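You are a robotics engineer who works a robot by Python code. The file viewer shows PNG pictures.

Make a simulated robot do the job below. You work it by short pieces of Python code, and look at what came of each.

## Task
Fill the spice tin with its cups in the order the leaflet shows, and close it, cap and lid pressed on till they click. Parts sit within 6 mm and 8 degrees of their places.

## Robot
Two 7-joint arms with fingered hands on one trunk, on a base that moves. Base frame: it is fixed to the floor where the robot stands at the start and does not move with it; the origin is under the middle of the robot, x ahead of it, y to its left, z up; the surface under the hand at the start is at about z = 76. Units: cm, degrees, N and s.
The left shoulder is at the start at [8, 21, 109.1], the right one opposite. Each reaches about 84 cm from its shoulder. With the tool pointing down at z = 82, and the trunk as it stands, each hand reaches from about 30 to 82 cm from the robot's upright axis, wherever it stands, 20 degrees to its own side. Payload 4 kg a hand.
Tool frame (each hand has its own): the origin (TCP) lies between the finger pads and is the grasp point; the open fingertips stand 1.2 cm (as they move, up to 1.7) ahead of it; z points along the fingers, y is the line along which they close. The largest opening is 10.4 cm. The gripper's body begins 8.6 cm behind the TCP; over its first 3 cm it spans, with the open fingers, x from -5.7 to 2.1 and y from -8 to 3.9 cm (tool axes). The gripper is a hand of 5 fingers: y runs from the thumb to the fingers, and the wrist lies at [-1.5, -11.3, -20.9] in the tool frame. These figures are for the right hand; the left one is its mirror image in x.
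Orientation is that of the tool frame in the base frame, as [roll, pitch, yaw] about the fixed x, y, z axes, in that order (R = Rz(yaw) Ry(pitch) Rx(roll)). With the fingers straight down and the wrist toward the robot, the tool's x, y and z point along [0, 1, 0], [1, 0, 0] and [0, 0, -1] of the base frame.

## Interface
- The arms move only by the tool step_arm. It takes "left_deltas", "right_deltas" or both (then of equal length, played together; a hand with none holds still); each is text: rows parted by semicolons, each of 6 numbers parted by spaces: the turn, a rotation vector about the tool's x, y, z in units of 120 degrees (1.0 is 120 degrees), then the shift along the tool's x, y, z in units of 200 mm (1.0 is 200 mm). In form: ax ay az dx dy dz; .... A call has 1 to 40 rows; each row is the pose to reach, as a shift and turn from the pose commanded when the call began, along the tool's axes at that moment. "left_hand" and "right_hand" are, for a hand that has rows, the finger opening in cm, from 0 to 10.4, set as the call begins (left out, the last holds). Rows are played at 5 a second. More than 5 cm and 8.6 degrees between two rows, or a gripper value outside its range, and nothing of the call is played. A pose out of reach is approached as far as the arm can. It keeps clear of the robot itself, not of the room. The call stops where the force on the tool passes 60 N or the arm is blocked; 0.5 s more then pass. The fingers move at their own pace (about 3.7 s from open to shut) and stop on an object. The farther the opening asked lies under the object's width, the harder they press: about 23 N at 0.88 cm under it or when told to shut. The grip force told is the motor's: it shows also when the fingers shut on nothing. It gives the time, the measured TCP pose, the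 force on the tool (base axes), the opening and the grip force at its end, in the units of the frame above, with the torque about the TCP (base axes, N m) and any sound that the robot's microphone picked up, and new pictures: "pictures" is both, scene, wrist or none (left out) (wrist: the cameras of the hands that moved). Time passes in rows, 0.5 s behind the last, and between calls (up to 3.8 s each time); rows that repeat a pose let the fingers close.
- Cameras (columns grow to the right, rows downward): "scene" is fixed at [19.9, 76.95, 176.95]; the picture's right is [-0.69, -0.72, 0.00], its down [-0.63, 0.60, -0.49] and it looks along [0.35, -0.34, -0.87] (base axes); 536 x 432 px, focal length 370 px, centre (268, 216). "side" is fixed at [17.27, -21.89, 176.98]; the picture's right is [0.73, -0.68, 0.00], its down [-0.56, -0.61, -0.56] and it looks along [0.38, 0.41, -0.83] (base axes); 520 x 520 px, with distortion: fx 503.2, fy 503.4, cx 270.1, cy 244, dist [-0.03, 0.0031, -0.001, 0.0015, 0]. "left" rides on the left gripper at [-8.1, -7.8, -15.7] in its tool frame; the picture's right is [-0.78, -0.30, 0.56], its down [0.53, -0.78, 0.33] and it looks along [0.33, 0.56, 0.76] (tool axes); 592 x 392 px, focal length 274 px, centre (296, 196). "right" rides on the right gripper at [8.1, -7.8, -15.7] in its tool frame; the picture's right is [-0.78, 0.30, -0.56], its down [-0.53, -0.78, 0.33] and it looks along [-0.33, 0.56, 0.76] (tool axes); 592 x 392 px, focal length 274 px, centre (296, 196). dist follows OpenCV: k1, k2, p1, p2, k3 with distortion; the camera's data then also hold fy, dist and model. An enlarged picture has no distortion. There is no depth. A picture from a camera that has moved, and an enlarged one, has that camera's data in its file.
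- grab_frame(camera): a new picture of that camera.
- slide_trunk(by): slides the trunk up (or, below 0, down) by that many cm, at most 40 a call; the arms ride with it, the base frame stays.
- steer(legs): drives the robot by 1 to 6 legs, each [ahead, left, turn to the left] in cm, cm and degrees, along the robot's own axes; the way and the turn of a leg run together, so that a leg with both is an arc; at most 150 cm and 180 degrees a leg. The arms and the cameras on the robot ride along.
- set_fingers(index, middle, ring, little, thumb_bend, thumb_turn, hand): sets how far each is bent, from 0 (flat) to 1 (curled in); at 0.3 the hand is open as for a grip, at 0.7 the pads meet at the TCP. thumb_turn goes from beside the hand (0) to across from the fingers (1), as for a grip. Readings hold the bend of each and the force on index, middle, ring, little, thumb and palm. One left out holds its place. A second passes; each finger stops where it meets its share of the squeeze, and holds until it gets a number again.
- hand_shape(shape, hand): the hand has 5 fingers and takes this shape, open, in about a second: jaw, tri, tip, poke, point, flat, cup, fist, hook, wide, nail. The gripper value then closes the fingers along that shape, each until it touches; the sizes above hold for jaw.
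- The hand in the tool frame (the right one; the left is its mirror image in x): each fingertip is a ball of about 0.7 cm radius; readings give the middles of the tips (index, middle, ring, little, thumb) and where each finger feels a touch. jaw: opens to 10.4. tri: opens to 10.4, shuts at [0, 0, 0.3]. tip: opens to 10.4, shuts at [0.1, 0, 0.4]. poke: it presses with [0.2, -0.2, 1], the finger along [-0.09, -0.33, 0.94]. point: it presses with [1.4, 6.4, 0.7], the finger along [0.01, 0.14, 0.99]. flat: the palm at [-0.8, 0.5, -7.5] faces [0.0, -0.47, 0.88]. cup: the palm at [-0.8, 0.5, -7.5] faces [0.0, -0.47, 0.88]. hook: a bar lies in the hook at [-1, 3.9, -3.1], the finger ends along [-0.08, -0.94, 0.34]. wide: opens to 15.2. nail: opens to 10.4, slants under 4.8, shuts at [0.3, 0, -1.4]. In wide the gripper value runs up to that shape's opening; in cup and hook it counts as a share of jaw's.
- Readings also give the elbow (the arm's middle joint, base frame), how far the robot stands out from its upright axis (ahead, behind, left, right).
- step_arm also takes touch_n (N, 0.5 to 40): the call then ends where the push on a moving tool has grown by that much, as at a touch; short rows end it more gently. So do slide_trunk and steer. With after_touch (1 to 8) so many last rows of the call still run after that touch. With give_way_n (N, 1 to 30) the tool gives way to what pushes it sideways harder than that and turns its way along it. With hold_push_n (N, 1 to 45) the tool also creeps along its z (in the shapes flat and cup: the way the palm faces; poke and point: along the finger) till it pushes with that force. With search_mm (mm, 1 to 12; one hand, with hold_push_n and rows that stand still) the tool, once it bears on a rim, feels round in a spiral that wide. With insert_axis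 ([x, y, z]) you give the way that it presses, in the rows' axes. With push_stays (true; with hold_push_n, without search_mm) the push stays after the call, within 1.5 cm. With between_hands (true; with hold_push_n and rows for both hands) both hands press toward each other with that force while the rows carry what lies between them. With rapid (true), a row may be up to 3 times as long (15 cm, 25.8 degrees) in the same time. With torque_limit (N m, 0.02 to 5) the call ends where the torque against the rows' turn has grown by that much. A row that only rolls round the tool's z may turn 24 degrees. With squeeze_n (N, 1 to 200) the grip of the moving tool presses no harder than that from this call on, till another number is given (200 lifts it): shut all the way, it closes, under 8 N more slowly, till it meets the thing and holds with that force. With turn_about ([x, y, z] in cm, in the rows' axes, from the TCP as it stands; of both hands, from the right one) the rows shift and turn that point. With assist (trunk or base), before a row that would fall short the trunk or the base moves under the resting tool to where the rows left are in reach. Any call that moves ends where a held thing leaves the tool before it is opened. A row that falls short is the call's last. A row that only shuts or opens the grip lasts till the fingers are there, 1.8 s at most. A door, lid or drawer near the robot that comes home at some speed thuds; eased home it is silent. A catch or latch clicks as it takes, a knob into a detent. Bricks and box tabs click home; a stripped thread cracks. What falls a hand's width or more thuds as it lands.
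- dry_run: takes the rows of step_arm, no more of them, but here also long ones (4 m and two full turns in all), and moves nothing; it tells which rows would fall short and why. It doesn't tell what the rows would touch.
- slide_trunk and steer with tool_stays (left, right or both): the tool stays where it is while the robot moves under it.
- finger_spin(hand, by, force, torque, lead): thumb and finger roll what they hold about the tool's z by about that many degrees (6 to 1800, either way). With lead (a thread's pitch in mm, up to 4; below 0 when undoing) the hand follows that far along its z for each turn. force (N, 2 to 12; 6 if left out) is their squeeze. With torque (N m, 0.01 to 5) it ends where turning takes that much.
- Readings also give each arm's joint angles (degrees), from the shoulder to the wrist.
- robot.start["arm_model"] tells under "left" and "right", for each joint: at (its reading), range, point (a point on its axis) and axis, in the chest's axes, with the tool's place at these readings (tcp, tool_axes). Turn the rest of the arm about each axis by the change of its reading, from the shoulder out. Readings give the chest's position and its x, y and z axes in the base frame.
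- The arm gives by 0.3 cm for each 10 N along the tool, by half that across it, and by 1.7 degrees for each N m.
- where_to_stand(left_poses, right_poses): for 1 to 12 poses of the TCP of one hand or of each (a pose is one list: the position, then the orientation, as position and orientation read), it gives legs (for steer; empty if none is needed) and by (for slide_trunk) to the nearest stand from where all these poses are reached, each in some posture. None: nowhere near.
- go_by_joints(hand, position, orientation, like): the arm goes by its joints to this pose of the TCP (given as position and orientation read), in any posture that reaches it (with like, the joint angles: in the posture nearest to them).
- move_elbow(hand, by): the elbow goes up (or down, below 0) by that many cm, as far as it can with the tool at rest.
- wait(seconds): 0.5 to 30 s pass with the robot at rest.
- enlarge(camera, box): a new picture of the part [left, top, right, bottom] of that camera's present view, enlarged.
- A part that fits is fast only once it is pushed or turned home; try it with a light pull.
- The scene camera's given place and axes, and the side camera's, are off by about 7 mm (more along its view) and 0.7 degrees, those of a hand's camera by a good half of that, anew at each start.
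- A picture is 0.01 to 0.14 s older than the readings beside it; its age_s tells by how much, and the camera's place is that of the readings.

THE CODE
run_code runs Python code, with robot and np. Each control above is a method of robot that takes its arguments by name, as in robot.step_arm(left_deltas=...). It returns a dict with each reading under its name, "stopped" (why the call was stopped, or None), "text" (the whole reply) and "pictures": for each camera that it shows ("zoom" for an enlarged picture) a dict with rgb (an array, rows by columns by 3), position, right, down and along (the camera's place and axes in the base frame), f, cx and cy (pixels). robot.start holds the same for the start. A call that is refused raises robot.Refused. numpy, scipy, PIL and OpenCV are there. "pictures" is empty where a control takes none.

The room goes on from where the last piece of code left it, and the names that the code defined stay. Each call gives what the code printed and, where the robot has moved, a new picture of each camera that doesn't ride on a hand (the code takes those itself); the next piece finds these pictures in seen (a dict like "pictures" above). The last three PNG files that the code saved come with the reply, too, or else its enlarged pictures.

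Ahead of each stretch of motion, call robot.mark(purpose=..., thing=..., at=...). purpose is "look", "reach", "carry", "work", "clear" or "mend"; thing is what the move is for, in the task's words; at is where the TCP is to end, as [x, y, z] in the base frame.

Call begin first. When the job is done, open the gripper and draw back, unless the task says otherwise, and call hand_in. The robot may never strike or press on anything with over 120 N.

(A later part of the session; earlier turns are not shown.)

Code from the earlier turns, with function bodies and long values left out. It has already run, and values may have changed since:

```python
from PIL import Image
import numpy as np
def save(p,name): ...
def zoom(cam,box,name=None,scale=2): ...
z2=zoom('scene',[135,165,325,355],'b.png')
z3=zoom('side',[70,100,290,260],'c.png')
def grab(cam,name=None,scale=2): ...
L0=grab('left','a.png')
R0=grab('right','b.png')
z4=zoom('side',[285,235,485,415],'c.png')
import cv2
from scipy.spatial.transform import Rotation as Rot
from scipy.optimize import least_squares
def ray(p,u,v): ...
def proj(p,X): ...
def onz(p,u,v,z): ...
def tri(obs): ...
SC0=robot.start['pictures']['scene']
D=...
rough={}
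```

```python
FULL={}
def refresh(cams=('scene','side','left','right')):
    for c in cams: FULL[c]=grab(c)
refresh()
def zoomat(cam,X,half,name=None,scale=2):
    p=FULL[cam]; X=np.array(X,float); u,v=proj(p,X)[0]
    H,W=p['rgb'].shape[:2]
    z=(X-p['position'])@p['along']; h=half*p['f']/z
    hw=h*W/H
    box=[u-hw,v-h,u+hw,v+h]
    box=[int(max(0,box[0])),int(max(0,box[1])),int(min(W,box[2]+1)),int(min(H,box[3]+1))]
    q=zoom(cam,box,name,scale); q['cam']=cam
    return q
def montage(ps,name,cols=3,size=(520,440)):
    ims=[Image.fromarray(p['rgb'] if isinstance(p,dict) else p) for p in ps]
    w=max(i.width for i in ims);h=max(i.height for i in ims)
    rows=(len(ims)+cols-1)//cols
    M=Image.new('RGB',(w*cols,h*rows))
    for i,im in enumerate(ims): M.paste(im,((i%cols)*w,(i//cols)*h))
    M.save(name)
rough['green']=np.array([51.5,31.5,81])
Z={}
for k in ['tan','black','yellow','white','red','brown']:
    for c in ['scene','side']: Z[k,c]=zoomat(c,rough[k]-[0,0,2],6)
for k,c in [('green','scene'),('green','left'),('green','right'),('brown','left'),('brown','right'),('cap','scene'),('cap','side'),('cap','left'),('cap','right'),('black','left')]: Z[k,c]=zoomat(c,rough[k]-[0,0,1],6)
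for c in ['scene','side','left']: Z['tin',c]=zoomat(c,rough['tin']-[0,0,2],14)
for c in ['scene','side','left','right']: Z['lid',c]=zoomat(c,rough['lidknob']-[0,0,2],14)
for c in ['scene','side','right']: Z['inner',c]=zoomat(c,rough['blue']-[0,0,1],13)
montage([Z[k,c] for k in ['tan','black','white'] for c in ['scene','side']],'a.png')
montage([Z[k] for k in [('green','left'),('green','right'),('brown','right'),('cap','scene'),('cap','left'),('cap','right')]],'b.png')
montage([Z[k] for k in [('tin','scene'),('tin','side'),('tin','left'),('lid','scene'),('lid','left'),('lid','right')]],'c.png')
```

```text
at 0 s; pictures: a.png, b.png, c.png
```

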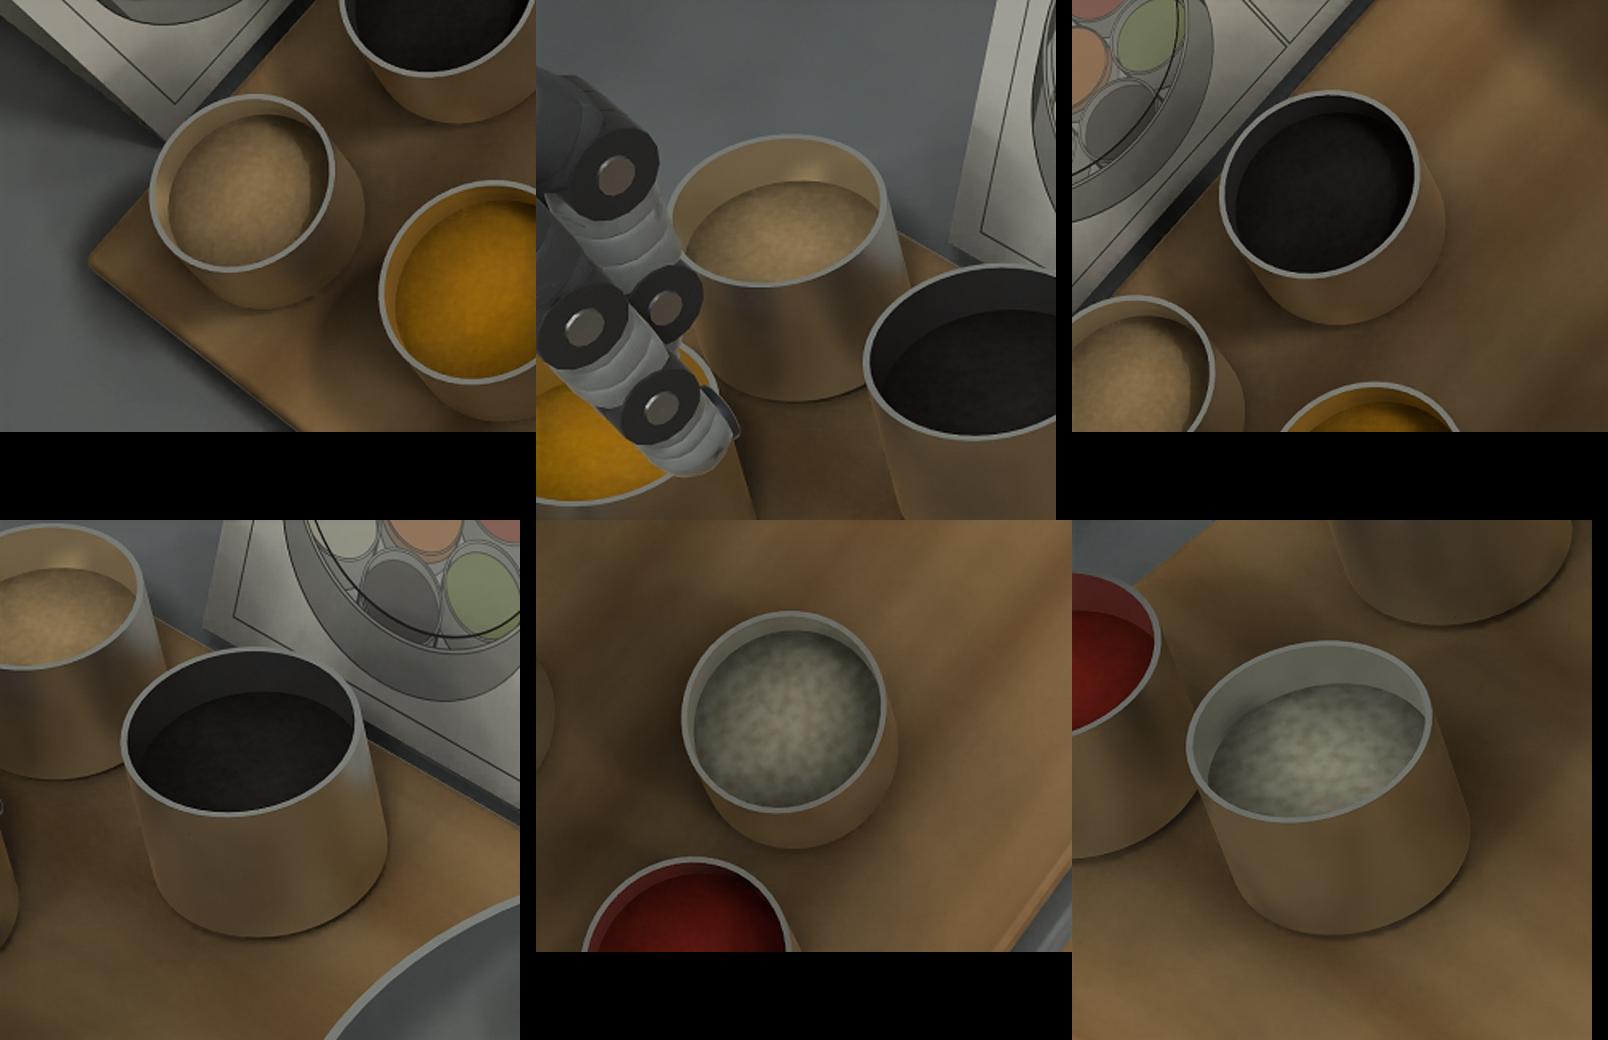

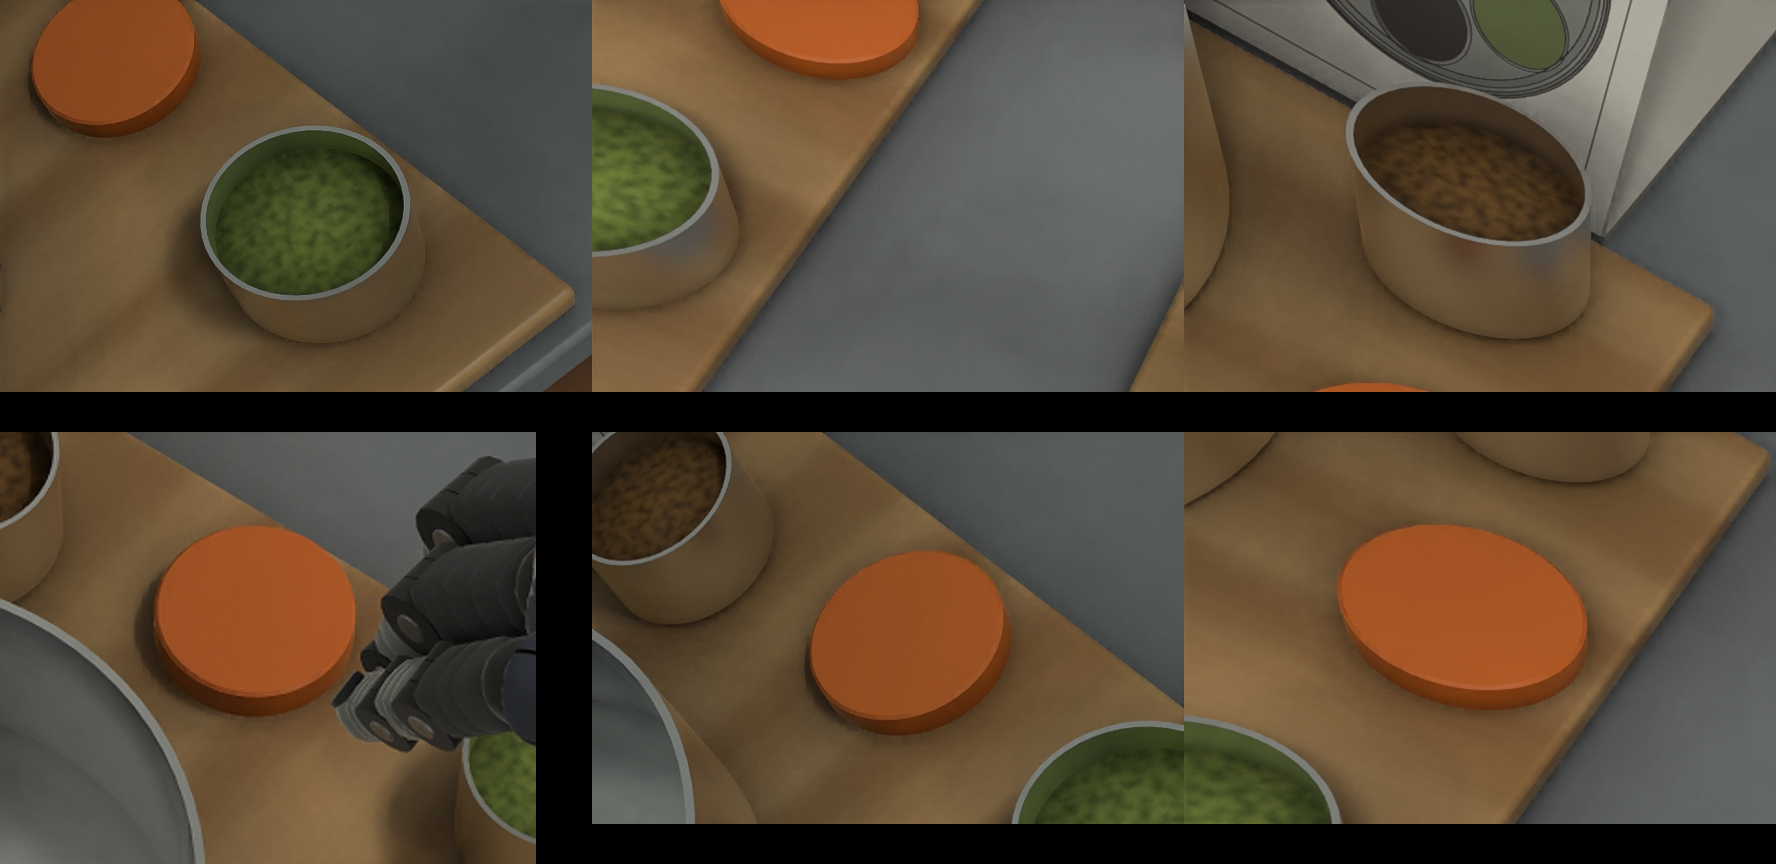

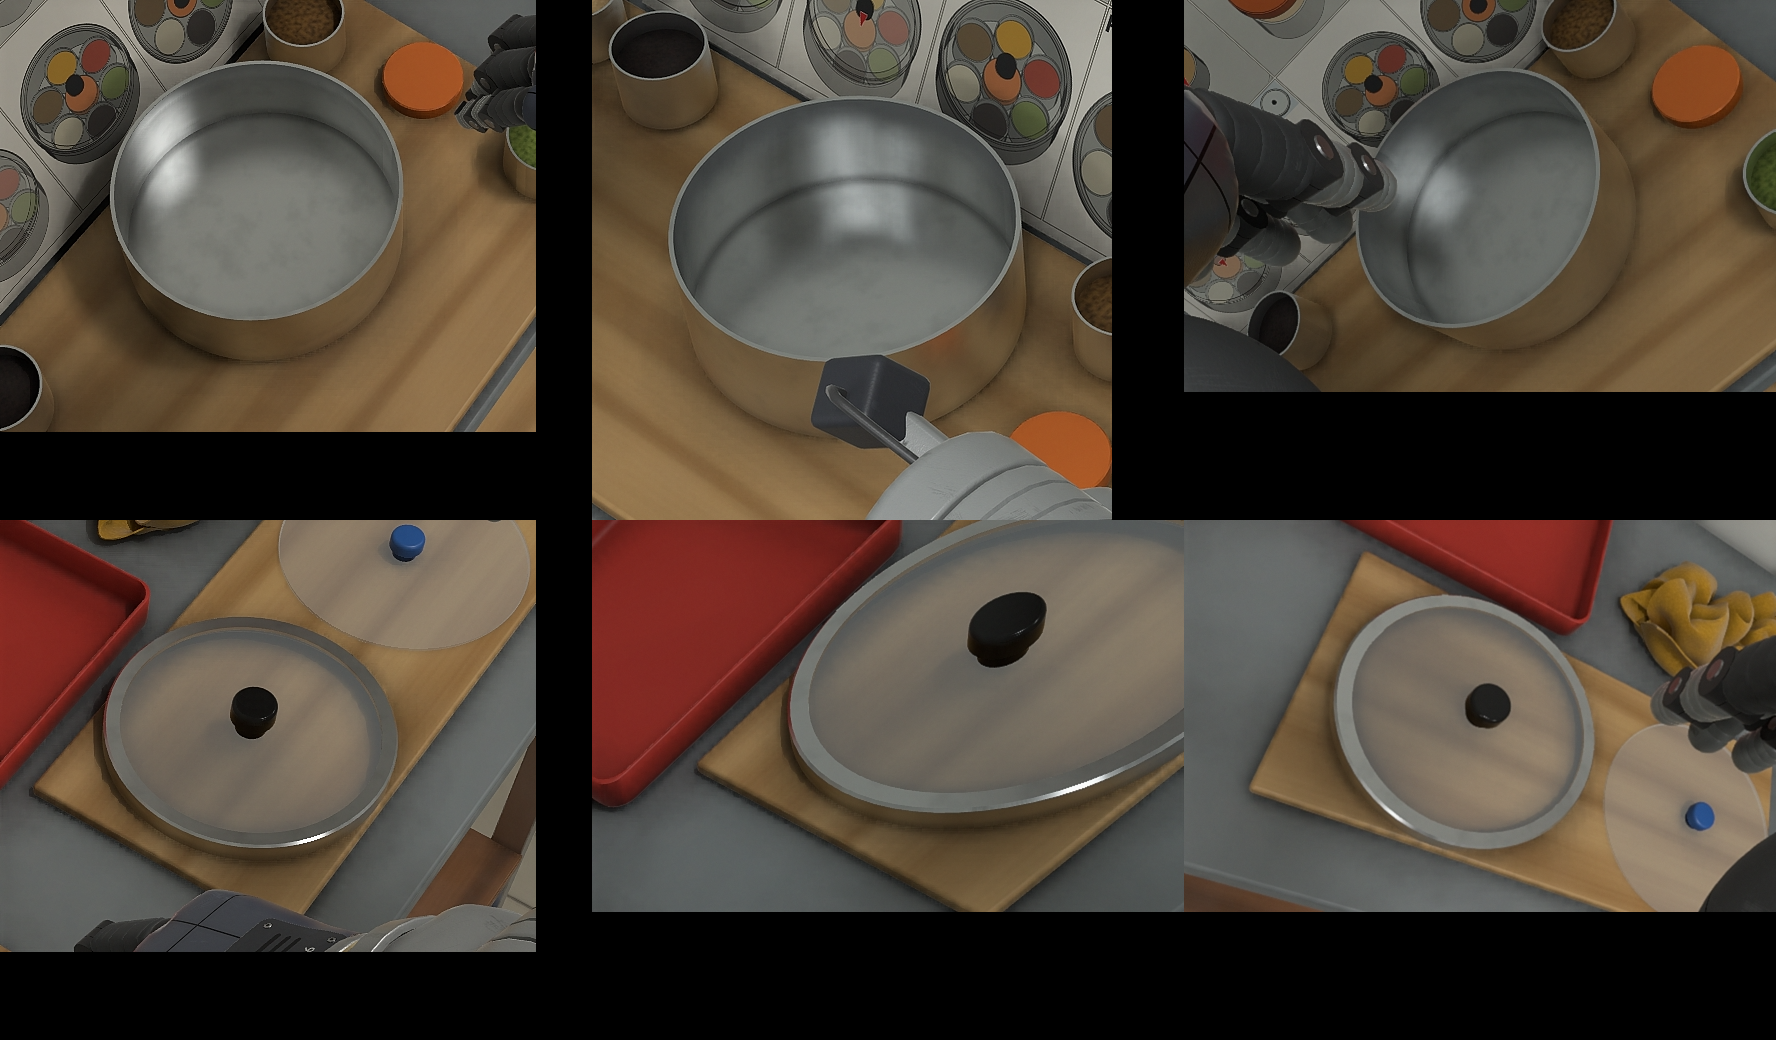

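```python
from scipy import ndimage as ndi, signal
def sample(p,X,img=None):
    uv=proj(p,X.reshape(-1,3)); im=p['rgb'].astype(np.float32) if img is None else img
    # pixel centres at +0.5
    c=[uv[:,1]-0.5,uv[:,0]-0.5]
    if im.ndim==2: return ndi.map_coordinates(im,c,order=1,cval=np.nan).reshape(X.shape[:-1])
    return np.stack([ndi.map_coordinates(im[...,i],c,order=1,cval=np.nan) for i in range(3)],-1).reshape(X.shape[:-1]+(3,))
def ortho(p,C,half,res):
    g=np.arange(-half,half+1e-9,res); 
    XX,YY=np.meshgrid(C[0]-g,C[1]-g,indexing='ij') # up = +x, left=+y
    return sample(p,np.stack([XX,YY,np.full_like(XX,C[2])],-1)),g
def circfit(P,w=0.03):
    f=lambda q:np.hypot(P[:,0]-q[0],P[:,1]-q[1])-q[2]
    A=np.c_[2*P[:,:2],np.ones(len(P))];s=np.linalg.lstsq(A,(P[:,:2]**2).sum(1),rcond=None)[0]
    q=least_squares(f,[s[0],s[1],np.sqrt(s[2]+s[0]**2+s[1]**2)],loss='cauchy',f_scale=w).x
    return q,f(q)
def findrim(p,C,r0,dr=0.4,search=1.8,wid=0.16,thr=5):
    res=0.04 if r0<5 else 0.06
    im,g=ortho(p,C,r0+dr+search+.3,res); B=im[...,2]; ok=~np.isnan(B); B=np.where(ok,B,np.nanmean(B))
    k=int(wid*2.2/res)|1
    th=B-ndi.grey_opening(ndi.gaussian_filter(B,0.7),size=(k,k)); th=np.clip(th,0,30)*ok
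    best=(-1,)
    for r in np.arange(r0-dr,r0+dr+1e-6,res):
        n=int((r+wid)/res)+1;a=np.arange(-n,n+1)*res;K=np.exp(-((np.hypot(a[:,None],a[None])-r)/(wid/2))**2);K/=K.sum()
        S=signal.fftconvolve(th,K,'same'); S[np.abs(g)>search]=0;S[:,np.abs(g)>search]=0
        i,j=np.unravel_index(S.argmax(),S.shape)
        if S[i,j]>best[0]: best=(S[i,j],C[0]-g[i],C[1]-g[j],r)
    q=np.array(best[1:])
    Bf=ndi.gaussian_filter(p['rgb'][...,2].astype(np.float32),0.6)
    for it in range(2):
        an=np.radians(np.arange(0,360,3)); t=np.arange(-wid*2.2,wid*2.2,0.01)
        X=np.stack([q[0]+np.cos(an)[:,None]*(q[2]+t),q[1]+np.sin(an)[:,None]*(q[2]+t),np.full((len(an),len(t)),C[2])],-1)
        pr=sample(p,X,Bf); P=[];W=[]
        for i in range(len(an)):
            if np.isnan(pr[i]).any(): continue
            d=ndi.gaussian_filter1d(pr[i],2,order=1); a,b=d.argmax(),d.argmin()
            w=t[b]-t[a]
            if 0.4*wid<w<2*wid:
                m=(a+b)//2;h=b-a
                if pr[i][m]-pr[i][max(0,m-h)]>thr and pr[i][m]-pr[i][min(len(t)-1,m+h)]>thr:
                    P.append((X[i,a]+X[i,b])/2);W.append(w)
        P=np.array(P);q,e=circfit(P); 
    keep=np.abs(e)<max(0.05,0.012*r0)
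    return dict(q=q,uv=proj(p,P[keep]),n=int(keep.sum()),rms=float(e[keep].std()),w=float(np.median(W)),p=p)
rough['green']=np.array([51.3,31.5,81])
RIM={}
for (k,c),p in Z.items():
    if k in('cap','lid','inner'): continue
    C=rough[k].copy(); C[2]=80.8 if k!='tin' else 82.9
    try:
        o=findrim(p,C,2.65 if k!='tin' else 9.1,wid=0.16 if k!='tin' else 0.22); RIM[k,c]=o
        print(k,c,o['q'],o['n'],round(o['rms'],3),round(o['w'],2))
    except Exception as ex: print(k,c,'fail',ex)
```

```text
tan scene [62.86 76.99  2.49] 120 0.004 0.16
tan side [62.25 76.72  2.48] 111 0.009 0.16
black scene [63.79 69.44  2.78] 120 0.004 0.16
black side [63.16 69.62  2.78] 110 0.009 0.16
yellow scene [55.94 73.86  2.78] 120 0.003 0.16
yellow side [55.34 74.06  2.78] 76 0.006 0.16
white scene [48.39 67.2   2.78] 113 0.008 0.16
white side [47.77 67.43  2.78] 118 0.007 0.16
red scene [44.96 73.57  2.78] 120 0.003 0.16
red side [44.37 73.83  2.78] 81 0.007 0.16
brown scene [71.19 36.99  2.79] 120 0.006 0.16
brown side [70.44 37.2   2.78] 117 0.007 0.16
green scene [52.45 31.79  2.78] 55 0.004 0.16
green left [50.62 31.7   2.79] 120 0.005 0.17
green right [51.49 32.27  2.81] 58 0.003 0.17
brown left [69.27 36.94  2.77] 118 0.01 0.16
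brown right [70.44 37.34  2.8 ] 91 0.006 0.17
black left [61.87 69.28  2.75] 77 0.011 0.16
tin scene [62.28 49.05  9.33] 103 0.013 0.26
tin side [61.59 49.82  9.32] 109 0.017 0.26
tin left [60.55 49.31  9.36] 103 0.026 0.27
at 0 s; pictures: none, as the robot has not moved
```

```python
LS=zoom('side',[155,15,330,200],'a.png'); LC=zoom('scene',[60,100,250,290],'b.png')
LF=zoom('side',[245,135,300,195],'c.png')
```

```text
at 0 s; pictures: a.png, b.png, c.png
```

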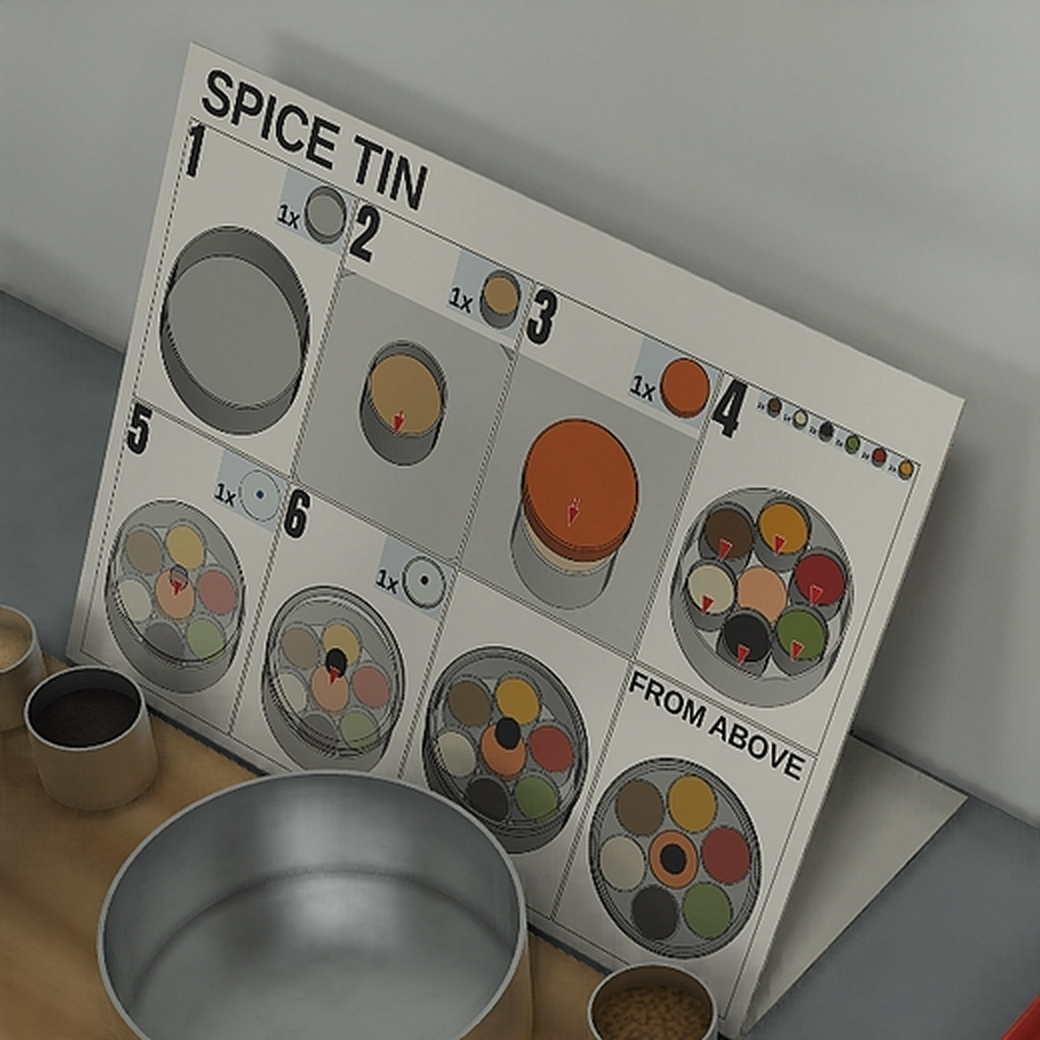

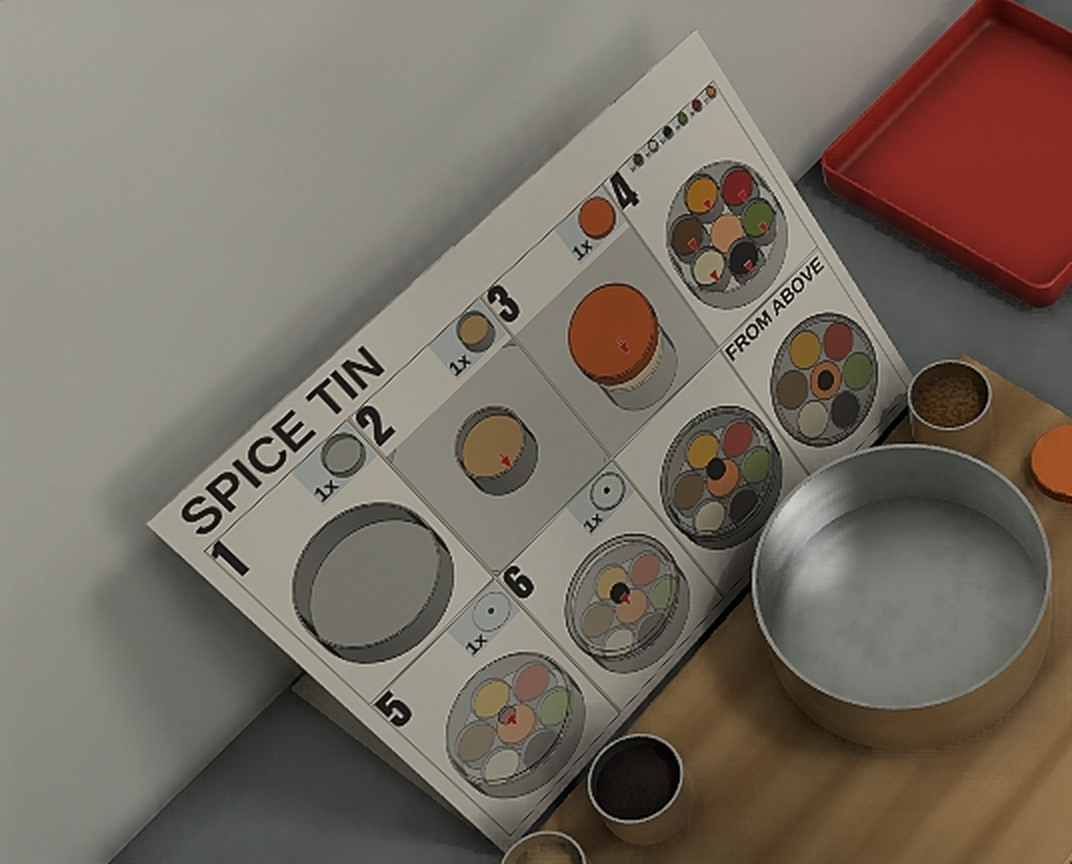

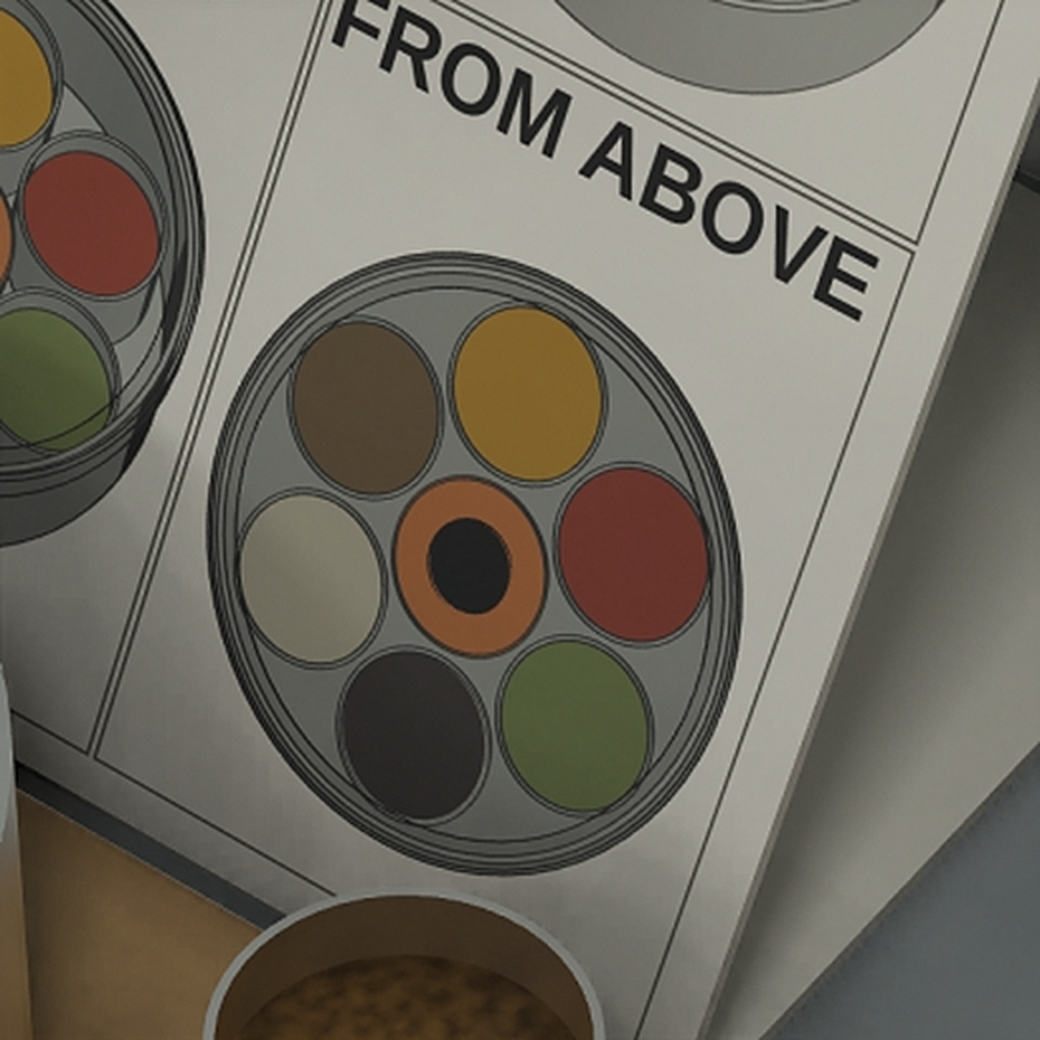

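```python
TL=tri([(LS,192/2,42/2),(LC,147/2,523/2)]);TR=tri([(LS,960/2,399/2),(LC,696/2,29/2)]);BLi=tri([(LS,80/2,654/2),(LC,513/2,835/2)]);TLi=tri([(LS,190/2,117/2),(LC,204/2,549/2)]);TRi=tri([(LS,920/2,463/2),(LC,715/2,80/2)])
print(TL,TR,BLi,TLi,TRi)
ex=TRi[0]-TLi[0];ex/=np.linalg.norm(ex);ey=BLi[0]-TLi[0];print(np.linalg.norm(ey));ey/=np.linalg.norm(ey);print(ex,ey,ex@ey,np.degrees(np.arctan2(ex[0],-ex[1])))
ey-=ex*(ex@ey);ey/=np.linalg.norm(ey)
a=np.arange(27,40,0.0125);b=np.arange(11.5,24,0.0125)
X=TLi[0]+a[None,:,None]*ex+b[:,None,None]*ey
im=np.nan_to_num(sample(LF,X)).astype(np.uint8);Image.fromarray(im).save('a.png')
BS=zoom('scene',[130,165,330,365])
im,g=ortho(BS,[55,53,76.6],32,0.06);Image.fromarray(np.nan_to_num(im).astype(np.uint8)).save('b.png')
```

```text
(array([ 82.02,  80.69, 102.35]), [0.2, 0.2]) (array([ 89.75,  39.24, 102.53]), [0.29, 0.29]) (array([67.55, 76.88, 76.73]), [0.32, 0.32]) (array([80.57, 79.46, 99.85]), [0.26, 0.26]) (array([88.12, 39.7 , 99.84]), [0.23, 0.23])
26.664114218856614
[ 0.19 -0.98 -0.  ] [-0.49 -0.1  -0.87] 0.004185842742497716 10.750926013647494
at 0 s; pictures: a.png, b.png
```

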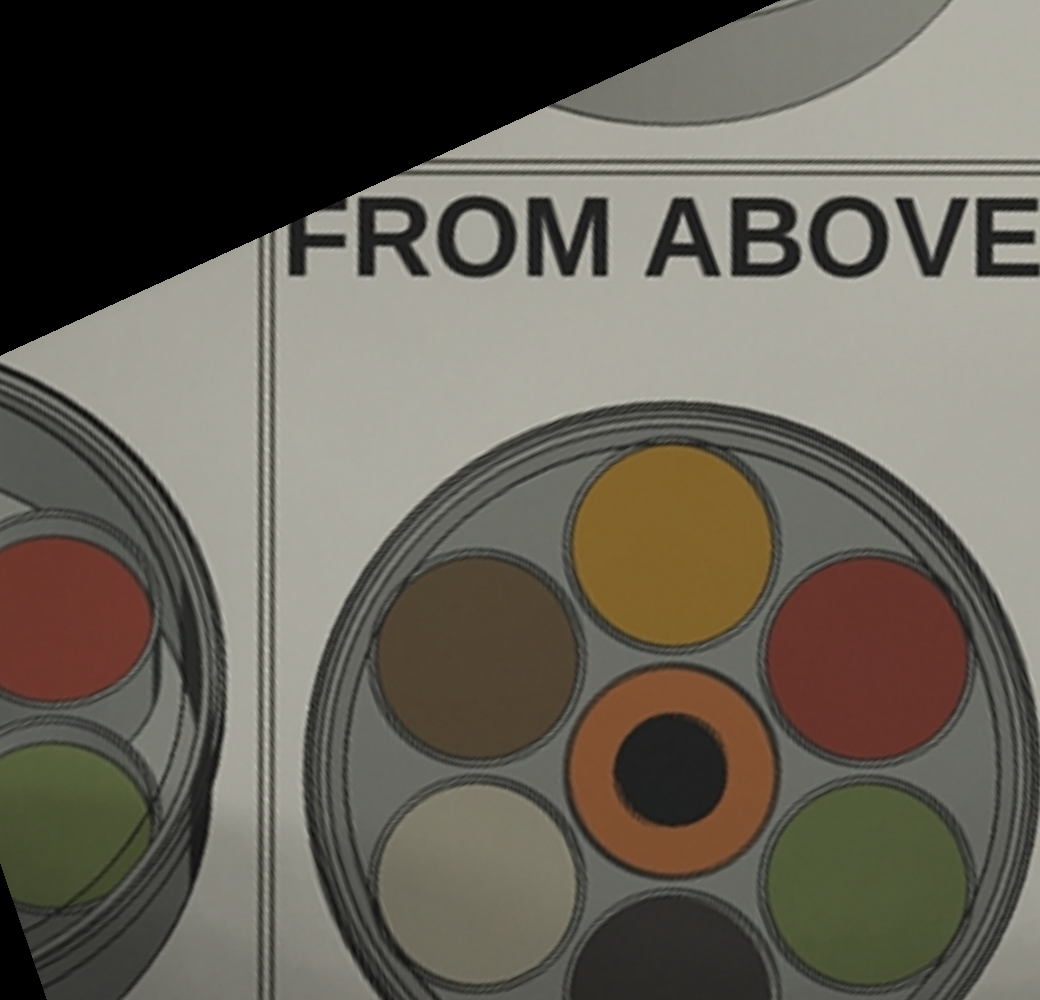

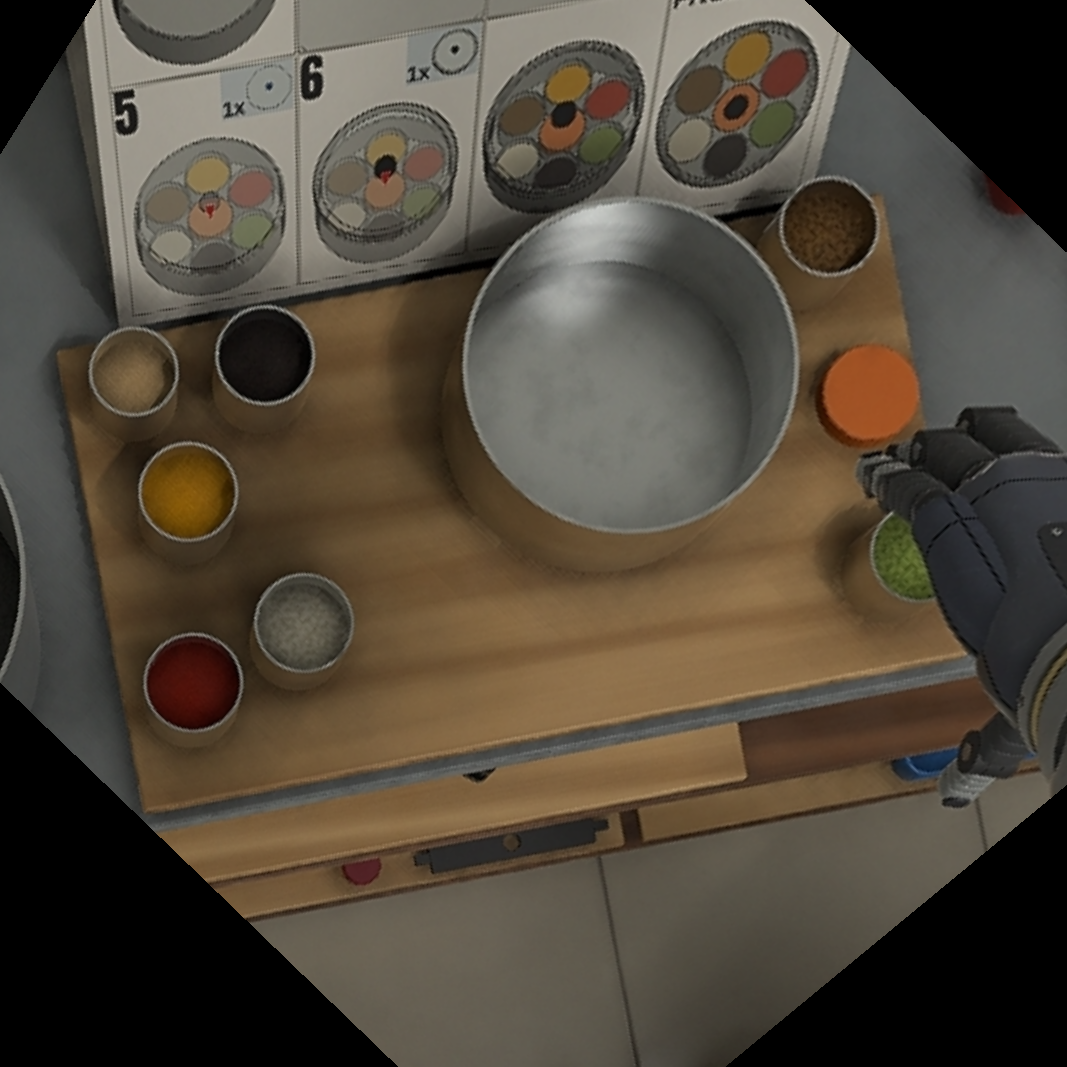

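```python
def findedge(p,C,r0,feat,sign,dr=0.3,search=1.5,win=0.25,thr=3,arc=None):
    # step edge: feat(rgb)->scalar; sign=+1 if feat rises going outward
    F=ndi.gaussian_filter(feat(p['rgb'].astype(np.float32)),0.7)
    res=0.04 if r0<5 else 0.06
    q=np.array([C[0],C[1],r0])
    if search>0:
        g=np.arange(-(r0+dr+search+.3),r0+dr+search+.3,res);XX,YY=np.meshgrid(C[0]-g,C[1]-g,indexing='ij')
        B=sample(p,np.stack([XX,YY,np.full_like(XX,C[2])],-1),F)
        gi,gj=np.gradient(B);gi=np.nan_to_num(gi);gj=np.nan_to_num(gj);m=np.hypot(gi,gj);s=np.minimum(1,np.percentile(m,95)/(m+1e-6));gi*=s;gj*=s
        best=(-1e9,)
        for r in np.arange(r0-dr,r0+dr+1e-6,res):
            n=int((r+.3)/res)+1;a=np.arange(-n,n+1)*res;rr=np.hypot(a[:,None],a[None])+1e-6;K=np.exp(-((rr-r)/res/1.3)**2);K/=K.sum()
            S=-sign*(signal.fftconvolve(gi,K*a[:,None]/rr,'same')+signal.fftconvolve(gj,K*a[None]/rr,'same'))
            S[np.abs(g)>search]=-1e9;S[:,np.abs(g)>search]=-1e9
            i,j=np.unravel_index(S.argmax(),S.shape)
            if S[i,j]>best[0]: best=(S[i,j],C[0]-g[i],C[1]-g[j],r)
        q=np.array(best[1:])
    an=np.arange(0,360,3.)
    if arc is not None:
        a0=np.degrees(np.arctan2(p['position'][1]-C[1],p['position'][0]-C[0])); an=a0+np.arange(arc[0],arc[1],3.)
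    an=np.radians(an)
    for it in range(2 if arc is None else 1):
        t=np.arange(-win,win,0.01)
        X=np.stack([q[0]+np.cos(an)[:,None]*(q[2]+t),q[1]+np.sin(an)[:,None]*(q[2]+t),np.full((len(an),len(t)),C[2])],-1)
        pr=sample(p,X,F)*sign;P=[]
        for i in range(len(an)):
            if np.isnan(pr[i]).any(): continue
            d=ndi.gaussian_filter1d(pr[i],2.5,order=1);a=d.argmax()
            if 3<a<len(t)-4 and pr[i][min(len(t)-1,a+10)]-pr[i][max(0,a-10)]>thr: P.append(X[i,a])
        P=np.array(P);q,e=circfit(P)
    keep=np.abs(e)<max(0.05,0.008*r0)
    return dict(q=q,uv=proj(p,P[keep]),n=int(keep.sum()),rms=float(e[keep].std()),p=p)
def draw(o,col=(0,255,0)):
    im=o['p']['rgb'].copy()
    for u,v in o['uv']: cv2.circle(im,(int(u),int(v)),1,col,-1)
    return im
orange=lambda a:100*(a[...,0]-a[...,1])/(a.sum(-1)+10)
sat=lambda a:100*(a[...,0]-a[...,2])/(a.sum(-1)+10)
lum=lambda a:a.mean(-1)
EDG={}
for c in ['scene','side','left','right']:
    for k,C,r0,ft,sg,kw in [('lid',[64.6,7,78.0],8.7,sat,-1,{}),('inner',[68.9,-13.5,76.8],8.9,sat,1,{}),('cap',[62.15,33.4,77.7],2.83,orange,-1,dict(arc=(100,260),dr=0.05))]:
        if (k,c) in Z:
            try:
                o=findedge(Z[k,c],C,r0,ft,sg,thr=1.5,**kw);EDG[k,c]=o;print(k,c,o['q'],o['n'],round(o['rms'],3))
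            except Exception as ex: print(k,c,ex)
montage([draw(o) for o in EDG.values()],'a.png',cols=4)
```

```text
lid scene [66.06  6.94  8.71] 86 0.024
inner scene [ 69.52 -13.35   8.96] 86 0.038
cap scene [62.98 33.27  2.86] 54 0.007
lid side [65.14  7.06  8.7 ] 82 0.012
inner side [ 68.54 -13.46   8.95] 120 0.018
cap side [62.2  33.44  2.86] 49 0.004
lid left [64.11  6.84  8.65] 73 0.021
cap left [61.04 33.18  2.88] 54 0.009
lid right [64.89  6.98  8.75] 89 0.022
inner right [ 68.14 -13.64   9.05] 68 0.026
cap right [62.08 33.61  2.89] 54 0.007
at 0 s; pictures: none, as the robot has not moved
```

```python
CAMS=['scene','side','left','right']
CE={c:np.zeros(6) for c in CAMS}
def corr(p,e=None,cam=None,extra=None):
    cam=cam or p['cam']; e=CE[cam] if e is None else e
    raw=p.get('raw',p)
    R=np.stack([raw['right'],raw['down'],raw['along']],1); pos=raw['position']+R@e[:3]; R=R@Rot.from_rotvec(np.radians(e[3:])).as_matrix()
    if extra is not None:
        pos=pos+extra[:3]; R=Rot.from_rotvec(np.radians(extra[3:])).as_matrix()@R
    q=dict(raw);q.update(position=pos,right=R[:,0],down=R[:,1],along=R[:,2],raw=raw,cam=cam);return q
def backz(p,uv,z):
    d=p['along'][None]+np.outer((uv[:,0]-p['cx'])/p['f'],p['right'])+np.outer((uv[:,1]-p['cy'])/p['f'],p['down'])
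    return p['position']+d*((z-p['position'][2])/d[:,2])[:,None]
OBS=[]  # (object, cam, view id, picture, uv)
for (k,c),o in list(RIM.items())+list(EDG.items()): OBS.append((k,c,c+'0' if c in('left','right') else None,o['p'],o['uv']))
OBJ={k:np.r_[rough[k][:2],80.8,2.78] for k in ['tan','black','yellow','white','red','brown','green']}
OBJ['tan'][3]=2.48;OBJ['tin']=np.array([61.5,49.4,82.9,9.33]);OBJ['lid']=np.array([65,7,78,8.7]);OBJ['inner']=np.array([68.6,-13.5,76.8,8.95]);OBJ['cap']=np.array([62.1,33.4,77.7,2.86])
RING=['brown','white','black','green','red','yellow']
PRI=[] # (object, index, value, sigma)
def bundle(verbose=True):
    global CE,COV
    ks=sorted({o[0] for o in OBS}); vs=sorted({o[2] for o in OBS if o[2]})
    x0=np.r_[np.concatenate([CE[c] for c in CAMS]),np.concatenate([OBJ[k] for k in ks]),np.zeros(6*len(vs))]
    def un(x): return {c:x[6*i:6*i+6] for i,c in enumerate(CAMS)},{k:x[24+4*i:28+4*i] for i,k in enumerate(ks)},{v:x[24+4*len(ks)+6*i:24+4*len(ks)+6*i+6] for i,v in enumerate(vs)}
    def f(x,show=False):
        ce,ob,ve=un(x);r=[]
        for k,c,v,p,uv in OBS:
            uv=uv[::3];P=backz(corr(p,ce[c],c,ve.get(v)),uv,ob[k][2]);e=np.hypot(*(P[:,:2]-ob[k][:2]).T)-ob[k][3]
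            s=0.05 if k.startswith(('lid','inner','cap')) else 0.02
            r.append(e/s/np.sqrt(max(1,len(uv)/6)))
            if show and np.sqrt((e**2).mean())>0.035: print('  res',k,c,v,round(np.sqrt((e**2).mean()),3))
        for c in CAMS:
            s=np.array([.45,.45,.8,.45,.45,.45])*(1 if c in('scene','side') else .55); r.append(ce[c]/s)
        for v in vs: r.append(ve[v]/np.array([.05,.05,.05,.06,.06,.06]))
        A=np.array([ob[k] for k in RING]);r.append((A[:,2]-A[:,2].mean())/0.01);r.append((A[:,3]-A[:,3].mean())/0.003)
        r.append(np.array([(ob[k][i]-val)/s for k,i,val,s in PRI]))
        return np.concatenate(r)
    s=least_squares(f,x0);ce,ob,ve=un(s.x);CE={c:ce[c].copy() for c in CAMS};OBJ.update({k:ob[k].copy() for k in ks})
    sd=un(np.sqrt(np.diag(np.linalg.inv(s.jac.T@s.jac))))
    if verbose:
        f(s.x,True);print('cost',s.cost)
        for c in CAMS: print(c,CE[c],sd[0][c])
        for k in ks: print(k,OBJ[k],sd[1][k])
        print({v:np.abs(ve[v]).max().round(2) for v in vs})
bundle()
```

```text
cost 19.602289893861744
scene [ 0.25  0.12 -0.32 -0.27  0.3   0.15] [0.29 0.24 0.46 0.08 0.1  0.13]
side [-0.37  0.24  0.27  0.11 -0.07  0.07] [0.27 0.22 0.47 0.07 0.1  0.12]
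left [-0.2  -0.21  0.24  0.34 -0.36  0.14] [0.18 0.18 0.25 0.11 0.1  0.12]
right [ 0.01  0.12  0.14  0.23 -0.27 -0.19] [0.19 0.17 0.27 0.13 0.13 0.13]
black [62.55 69.37 81.41  2.76] [0.31 0.34 0.41 0.02]
brown [69.72 37.14 81.41  2.76] [0.32 0.21 0.41 0.02]
cap [61.56 33.45 78.29  2.85] [0.28 0.19 0.43 0.04]
green [51.12 32.02 81.41  2.76] [0.24 0.18 0.41 0.02]
inner [ 67.92 -13.06  77.14   8.9 ] [0.34 0.33 0.44 0.06]
lid [64.48  7.26 78.52  8.63] [0.3  0.23 0.43 0.06]
red [43.9  73.57 81.41  2.76] [0.24 0.35 0.41 0.02]
tan [61.85 76.88 80.99  2.48] [0.31 0.38 0.41 0.02]
tin [60.72 49.28 84.01  9.21] [0.28 0.24 0.39 0.06]
white [47.27 67.21 81.41  2.76] [0.25 0.32 0.41 0.02]
yellow [54.79 73.8  81.4   2.76] [0.28 0.36 0.41 0.02]
{'left0': np.float64(0.02), 'right0': np.float64(0.02)}
at 0 s; pictures: none, as the robot has not moved
```

```python
def circ3(C,r,n=120):
    a=np.linspace(0,2*np.pi,n);return np.c_[C[0]+r*np.cos(a),C[1]+r*np.sin(a),np.full(n,C[2])]
def overlay(p,circles=(),pts=(),scale=1,n=90):
    q=corr(p);im=cv2.resize(p['rgb'],None,fx=scale,fy=scale,interpolation=cv2.INTER_CUBIC)
    im=np.clip(im.astype(float)*1.4,0,255).astype(np.uint8)
    cols=[(0,255,0),(255,0,0),(0,255,255),(255,255,0),(255,0,255)]
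    for i,(C,r) in enumerate(circles):
        for u,v in proj(q,circ3(C,r,n))*scale: cv2.circle(im,(int(u),int(v)),1,cols[i%5],-1)
    if len(pts):
        for i,(u,v) in enumerate(proj(q,np.array(pts))*scale): cv2.drawMarker(im,(int(u),int(v)),cols[i%5],cv2.MARKER_CROSS,9,1)
    return im
def bottomz(p,C,r,zs):
    q=corr(p);a0=np.arctan2(q['position'][1]-C[1],q['position'][0]-C[0]);an=a0+np.radians(np.arange(-70,70,2))
    X=np.stack([np.c_[C[0]+r*np.cos(an),C[1]+r*np.sin(an),np.full(len(an),z)] for z in zs])
    s=sample(q,X,lum(p['rgb'].astype(np.float32)));d=np.nanmean(np.abs(ndi.gaussian_filter1d(s,1.5,axis=0,order=1)),1);return zs[np.nanargmax(d)]
for k in ['white','black','brown','red','tan']: print(k,bottomz(Z[k,'side'],OBJ[k],OBJ[k][3]+.075,np.arange(76,78,.02)))
print(bottomz(Z['brown','right'],OBJ['brown'],OBJ['brown'][3]+.075,np.arange(76,78,.02)), 'tin',bottomz(Z['tin','side'],OBJ['tin'],OBJ['tin'][3]+.125,np.arange(76,78,.02)),'cap',[bottomz(Z['cap',c],OBJ['cap'],2.85,np.arange(76,77.8,.02)) for c in ['scene','left','right']])
K1=zoomat('left',[64.5,7.3,80],3.5);K2=zoomat('scene',[65.5,7,80],5);K3=zoomat('scene',[69,-13.4,78],5);K4=zoomat('right',[68,-13.4,78],5);K5=zoomat('right',[64.5,7,80],4);K6=zoomat('side',[68.5,-13.4,78],4)
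l=OBJ['lid'];i_=OBJ['inner']
cl=[([l[0],l[1],81.1],1.5),([l[0],l[1],79.8],1.5),([l[0],l[1],78.5],.9)];ci=[([i_[0],i_[1],79.2],1.2),([i_[0],i_[1],78.2],1.2),([i_[0],i_[1],77.3],.8)]
montage([overlay(K1,cl,n=30),overlay(K2,cl,n=30),overlay(K5,cl,n=30),overlay(K3,ci,n=20),overlay(K4,ci,n=20),overlay(K6,ci,n=20)],'a.png')
```

```text
white 77.35999999999973
black 77.37999999999973
brown 77.37999999999973
red 77.37999999999973
tan 77.33999999999973
77.35999999999973 tin 77.35999999999973 cap [np.float64(77.21999999999976), np.float64(77.13999999999977), np.float64(77.21999999999976)]
at 0 s; pictures: a.png
```

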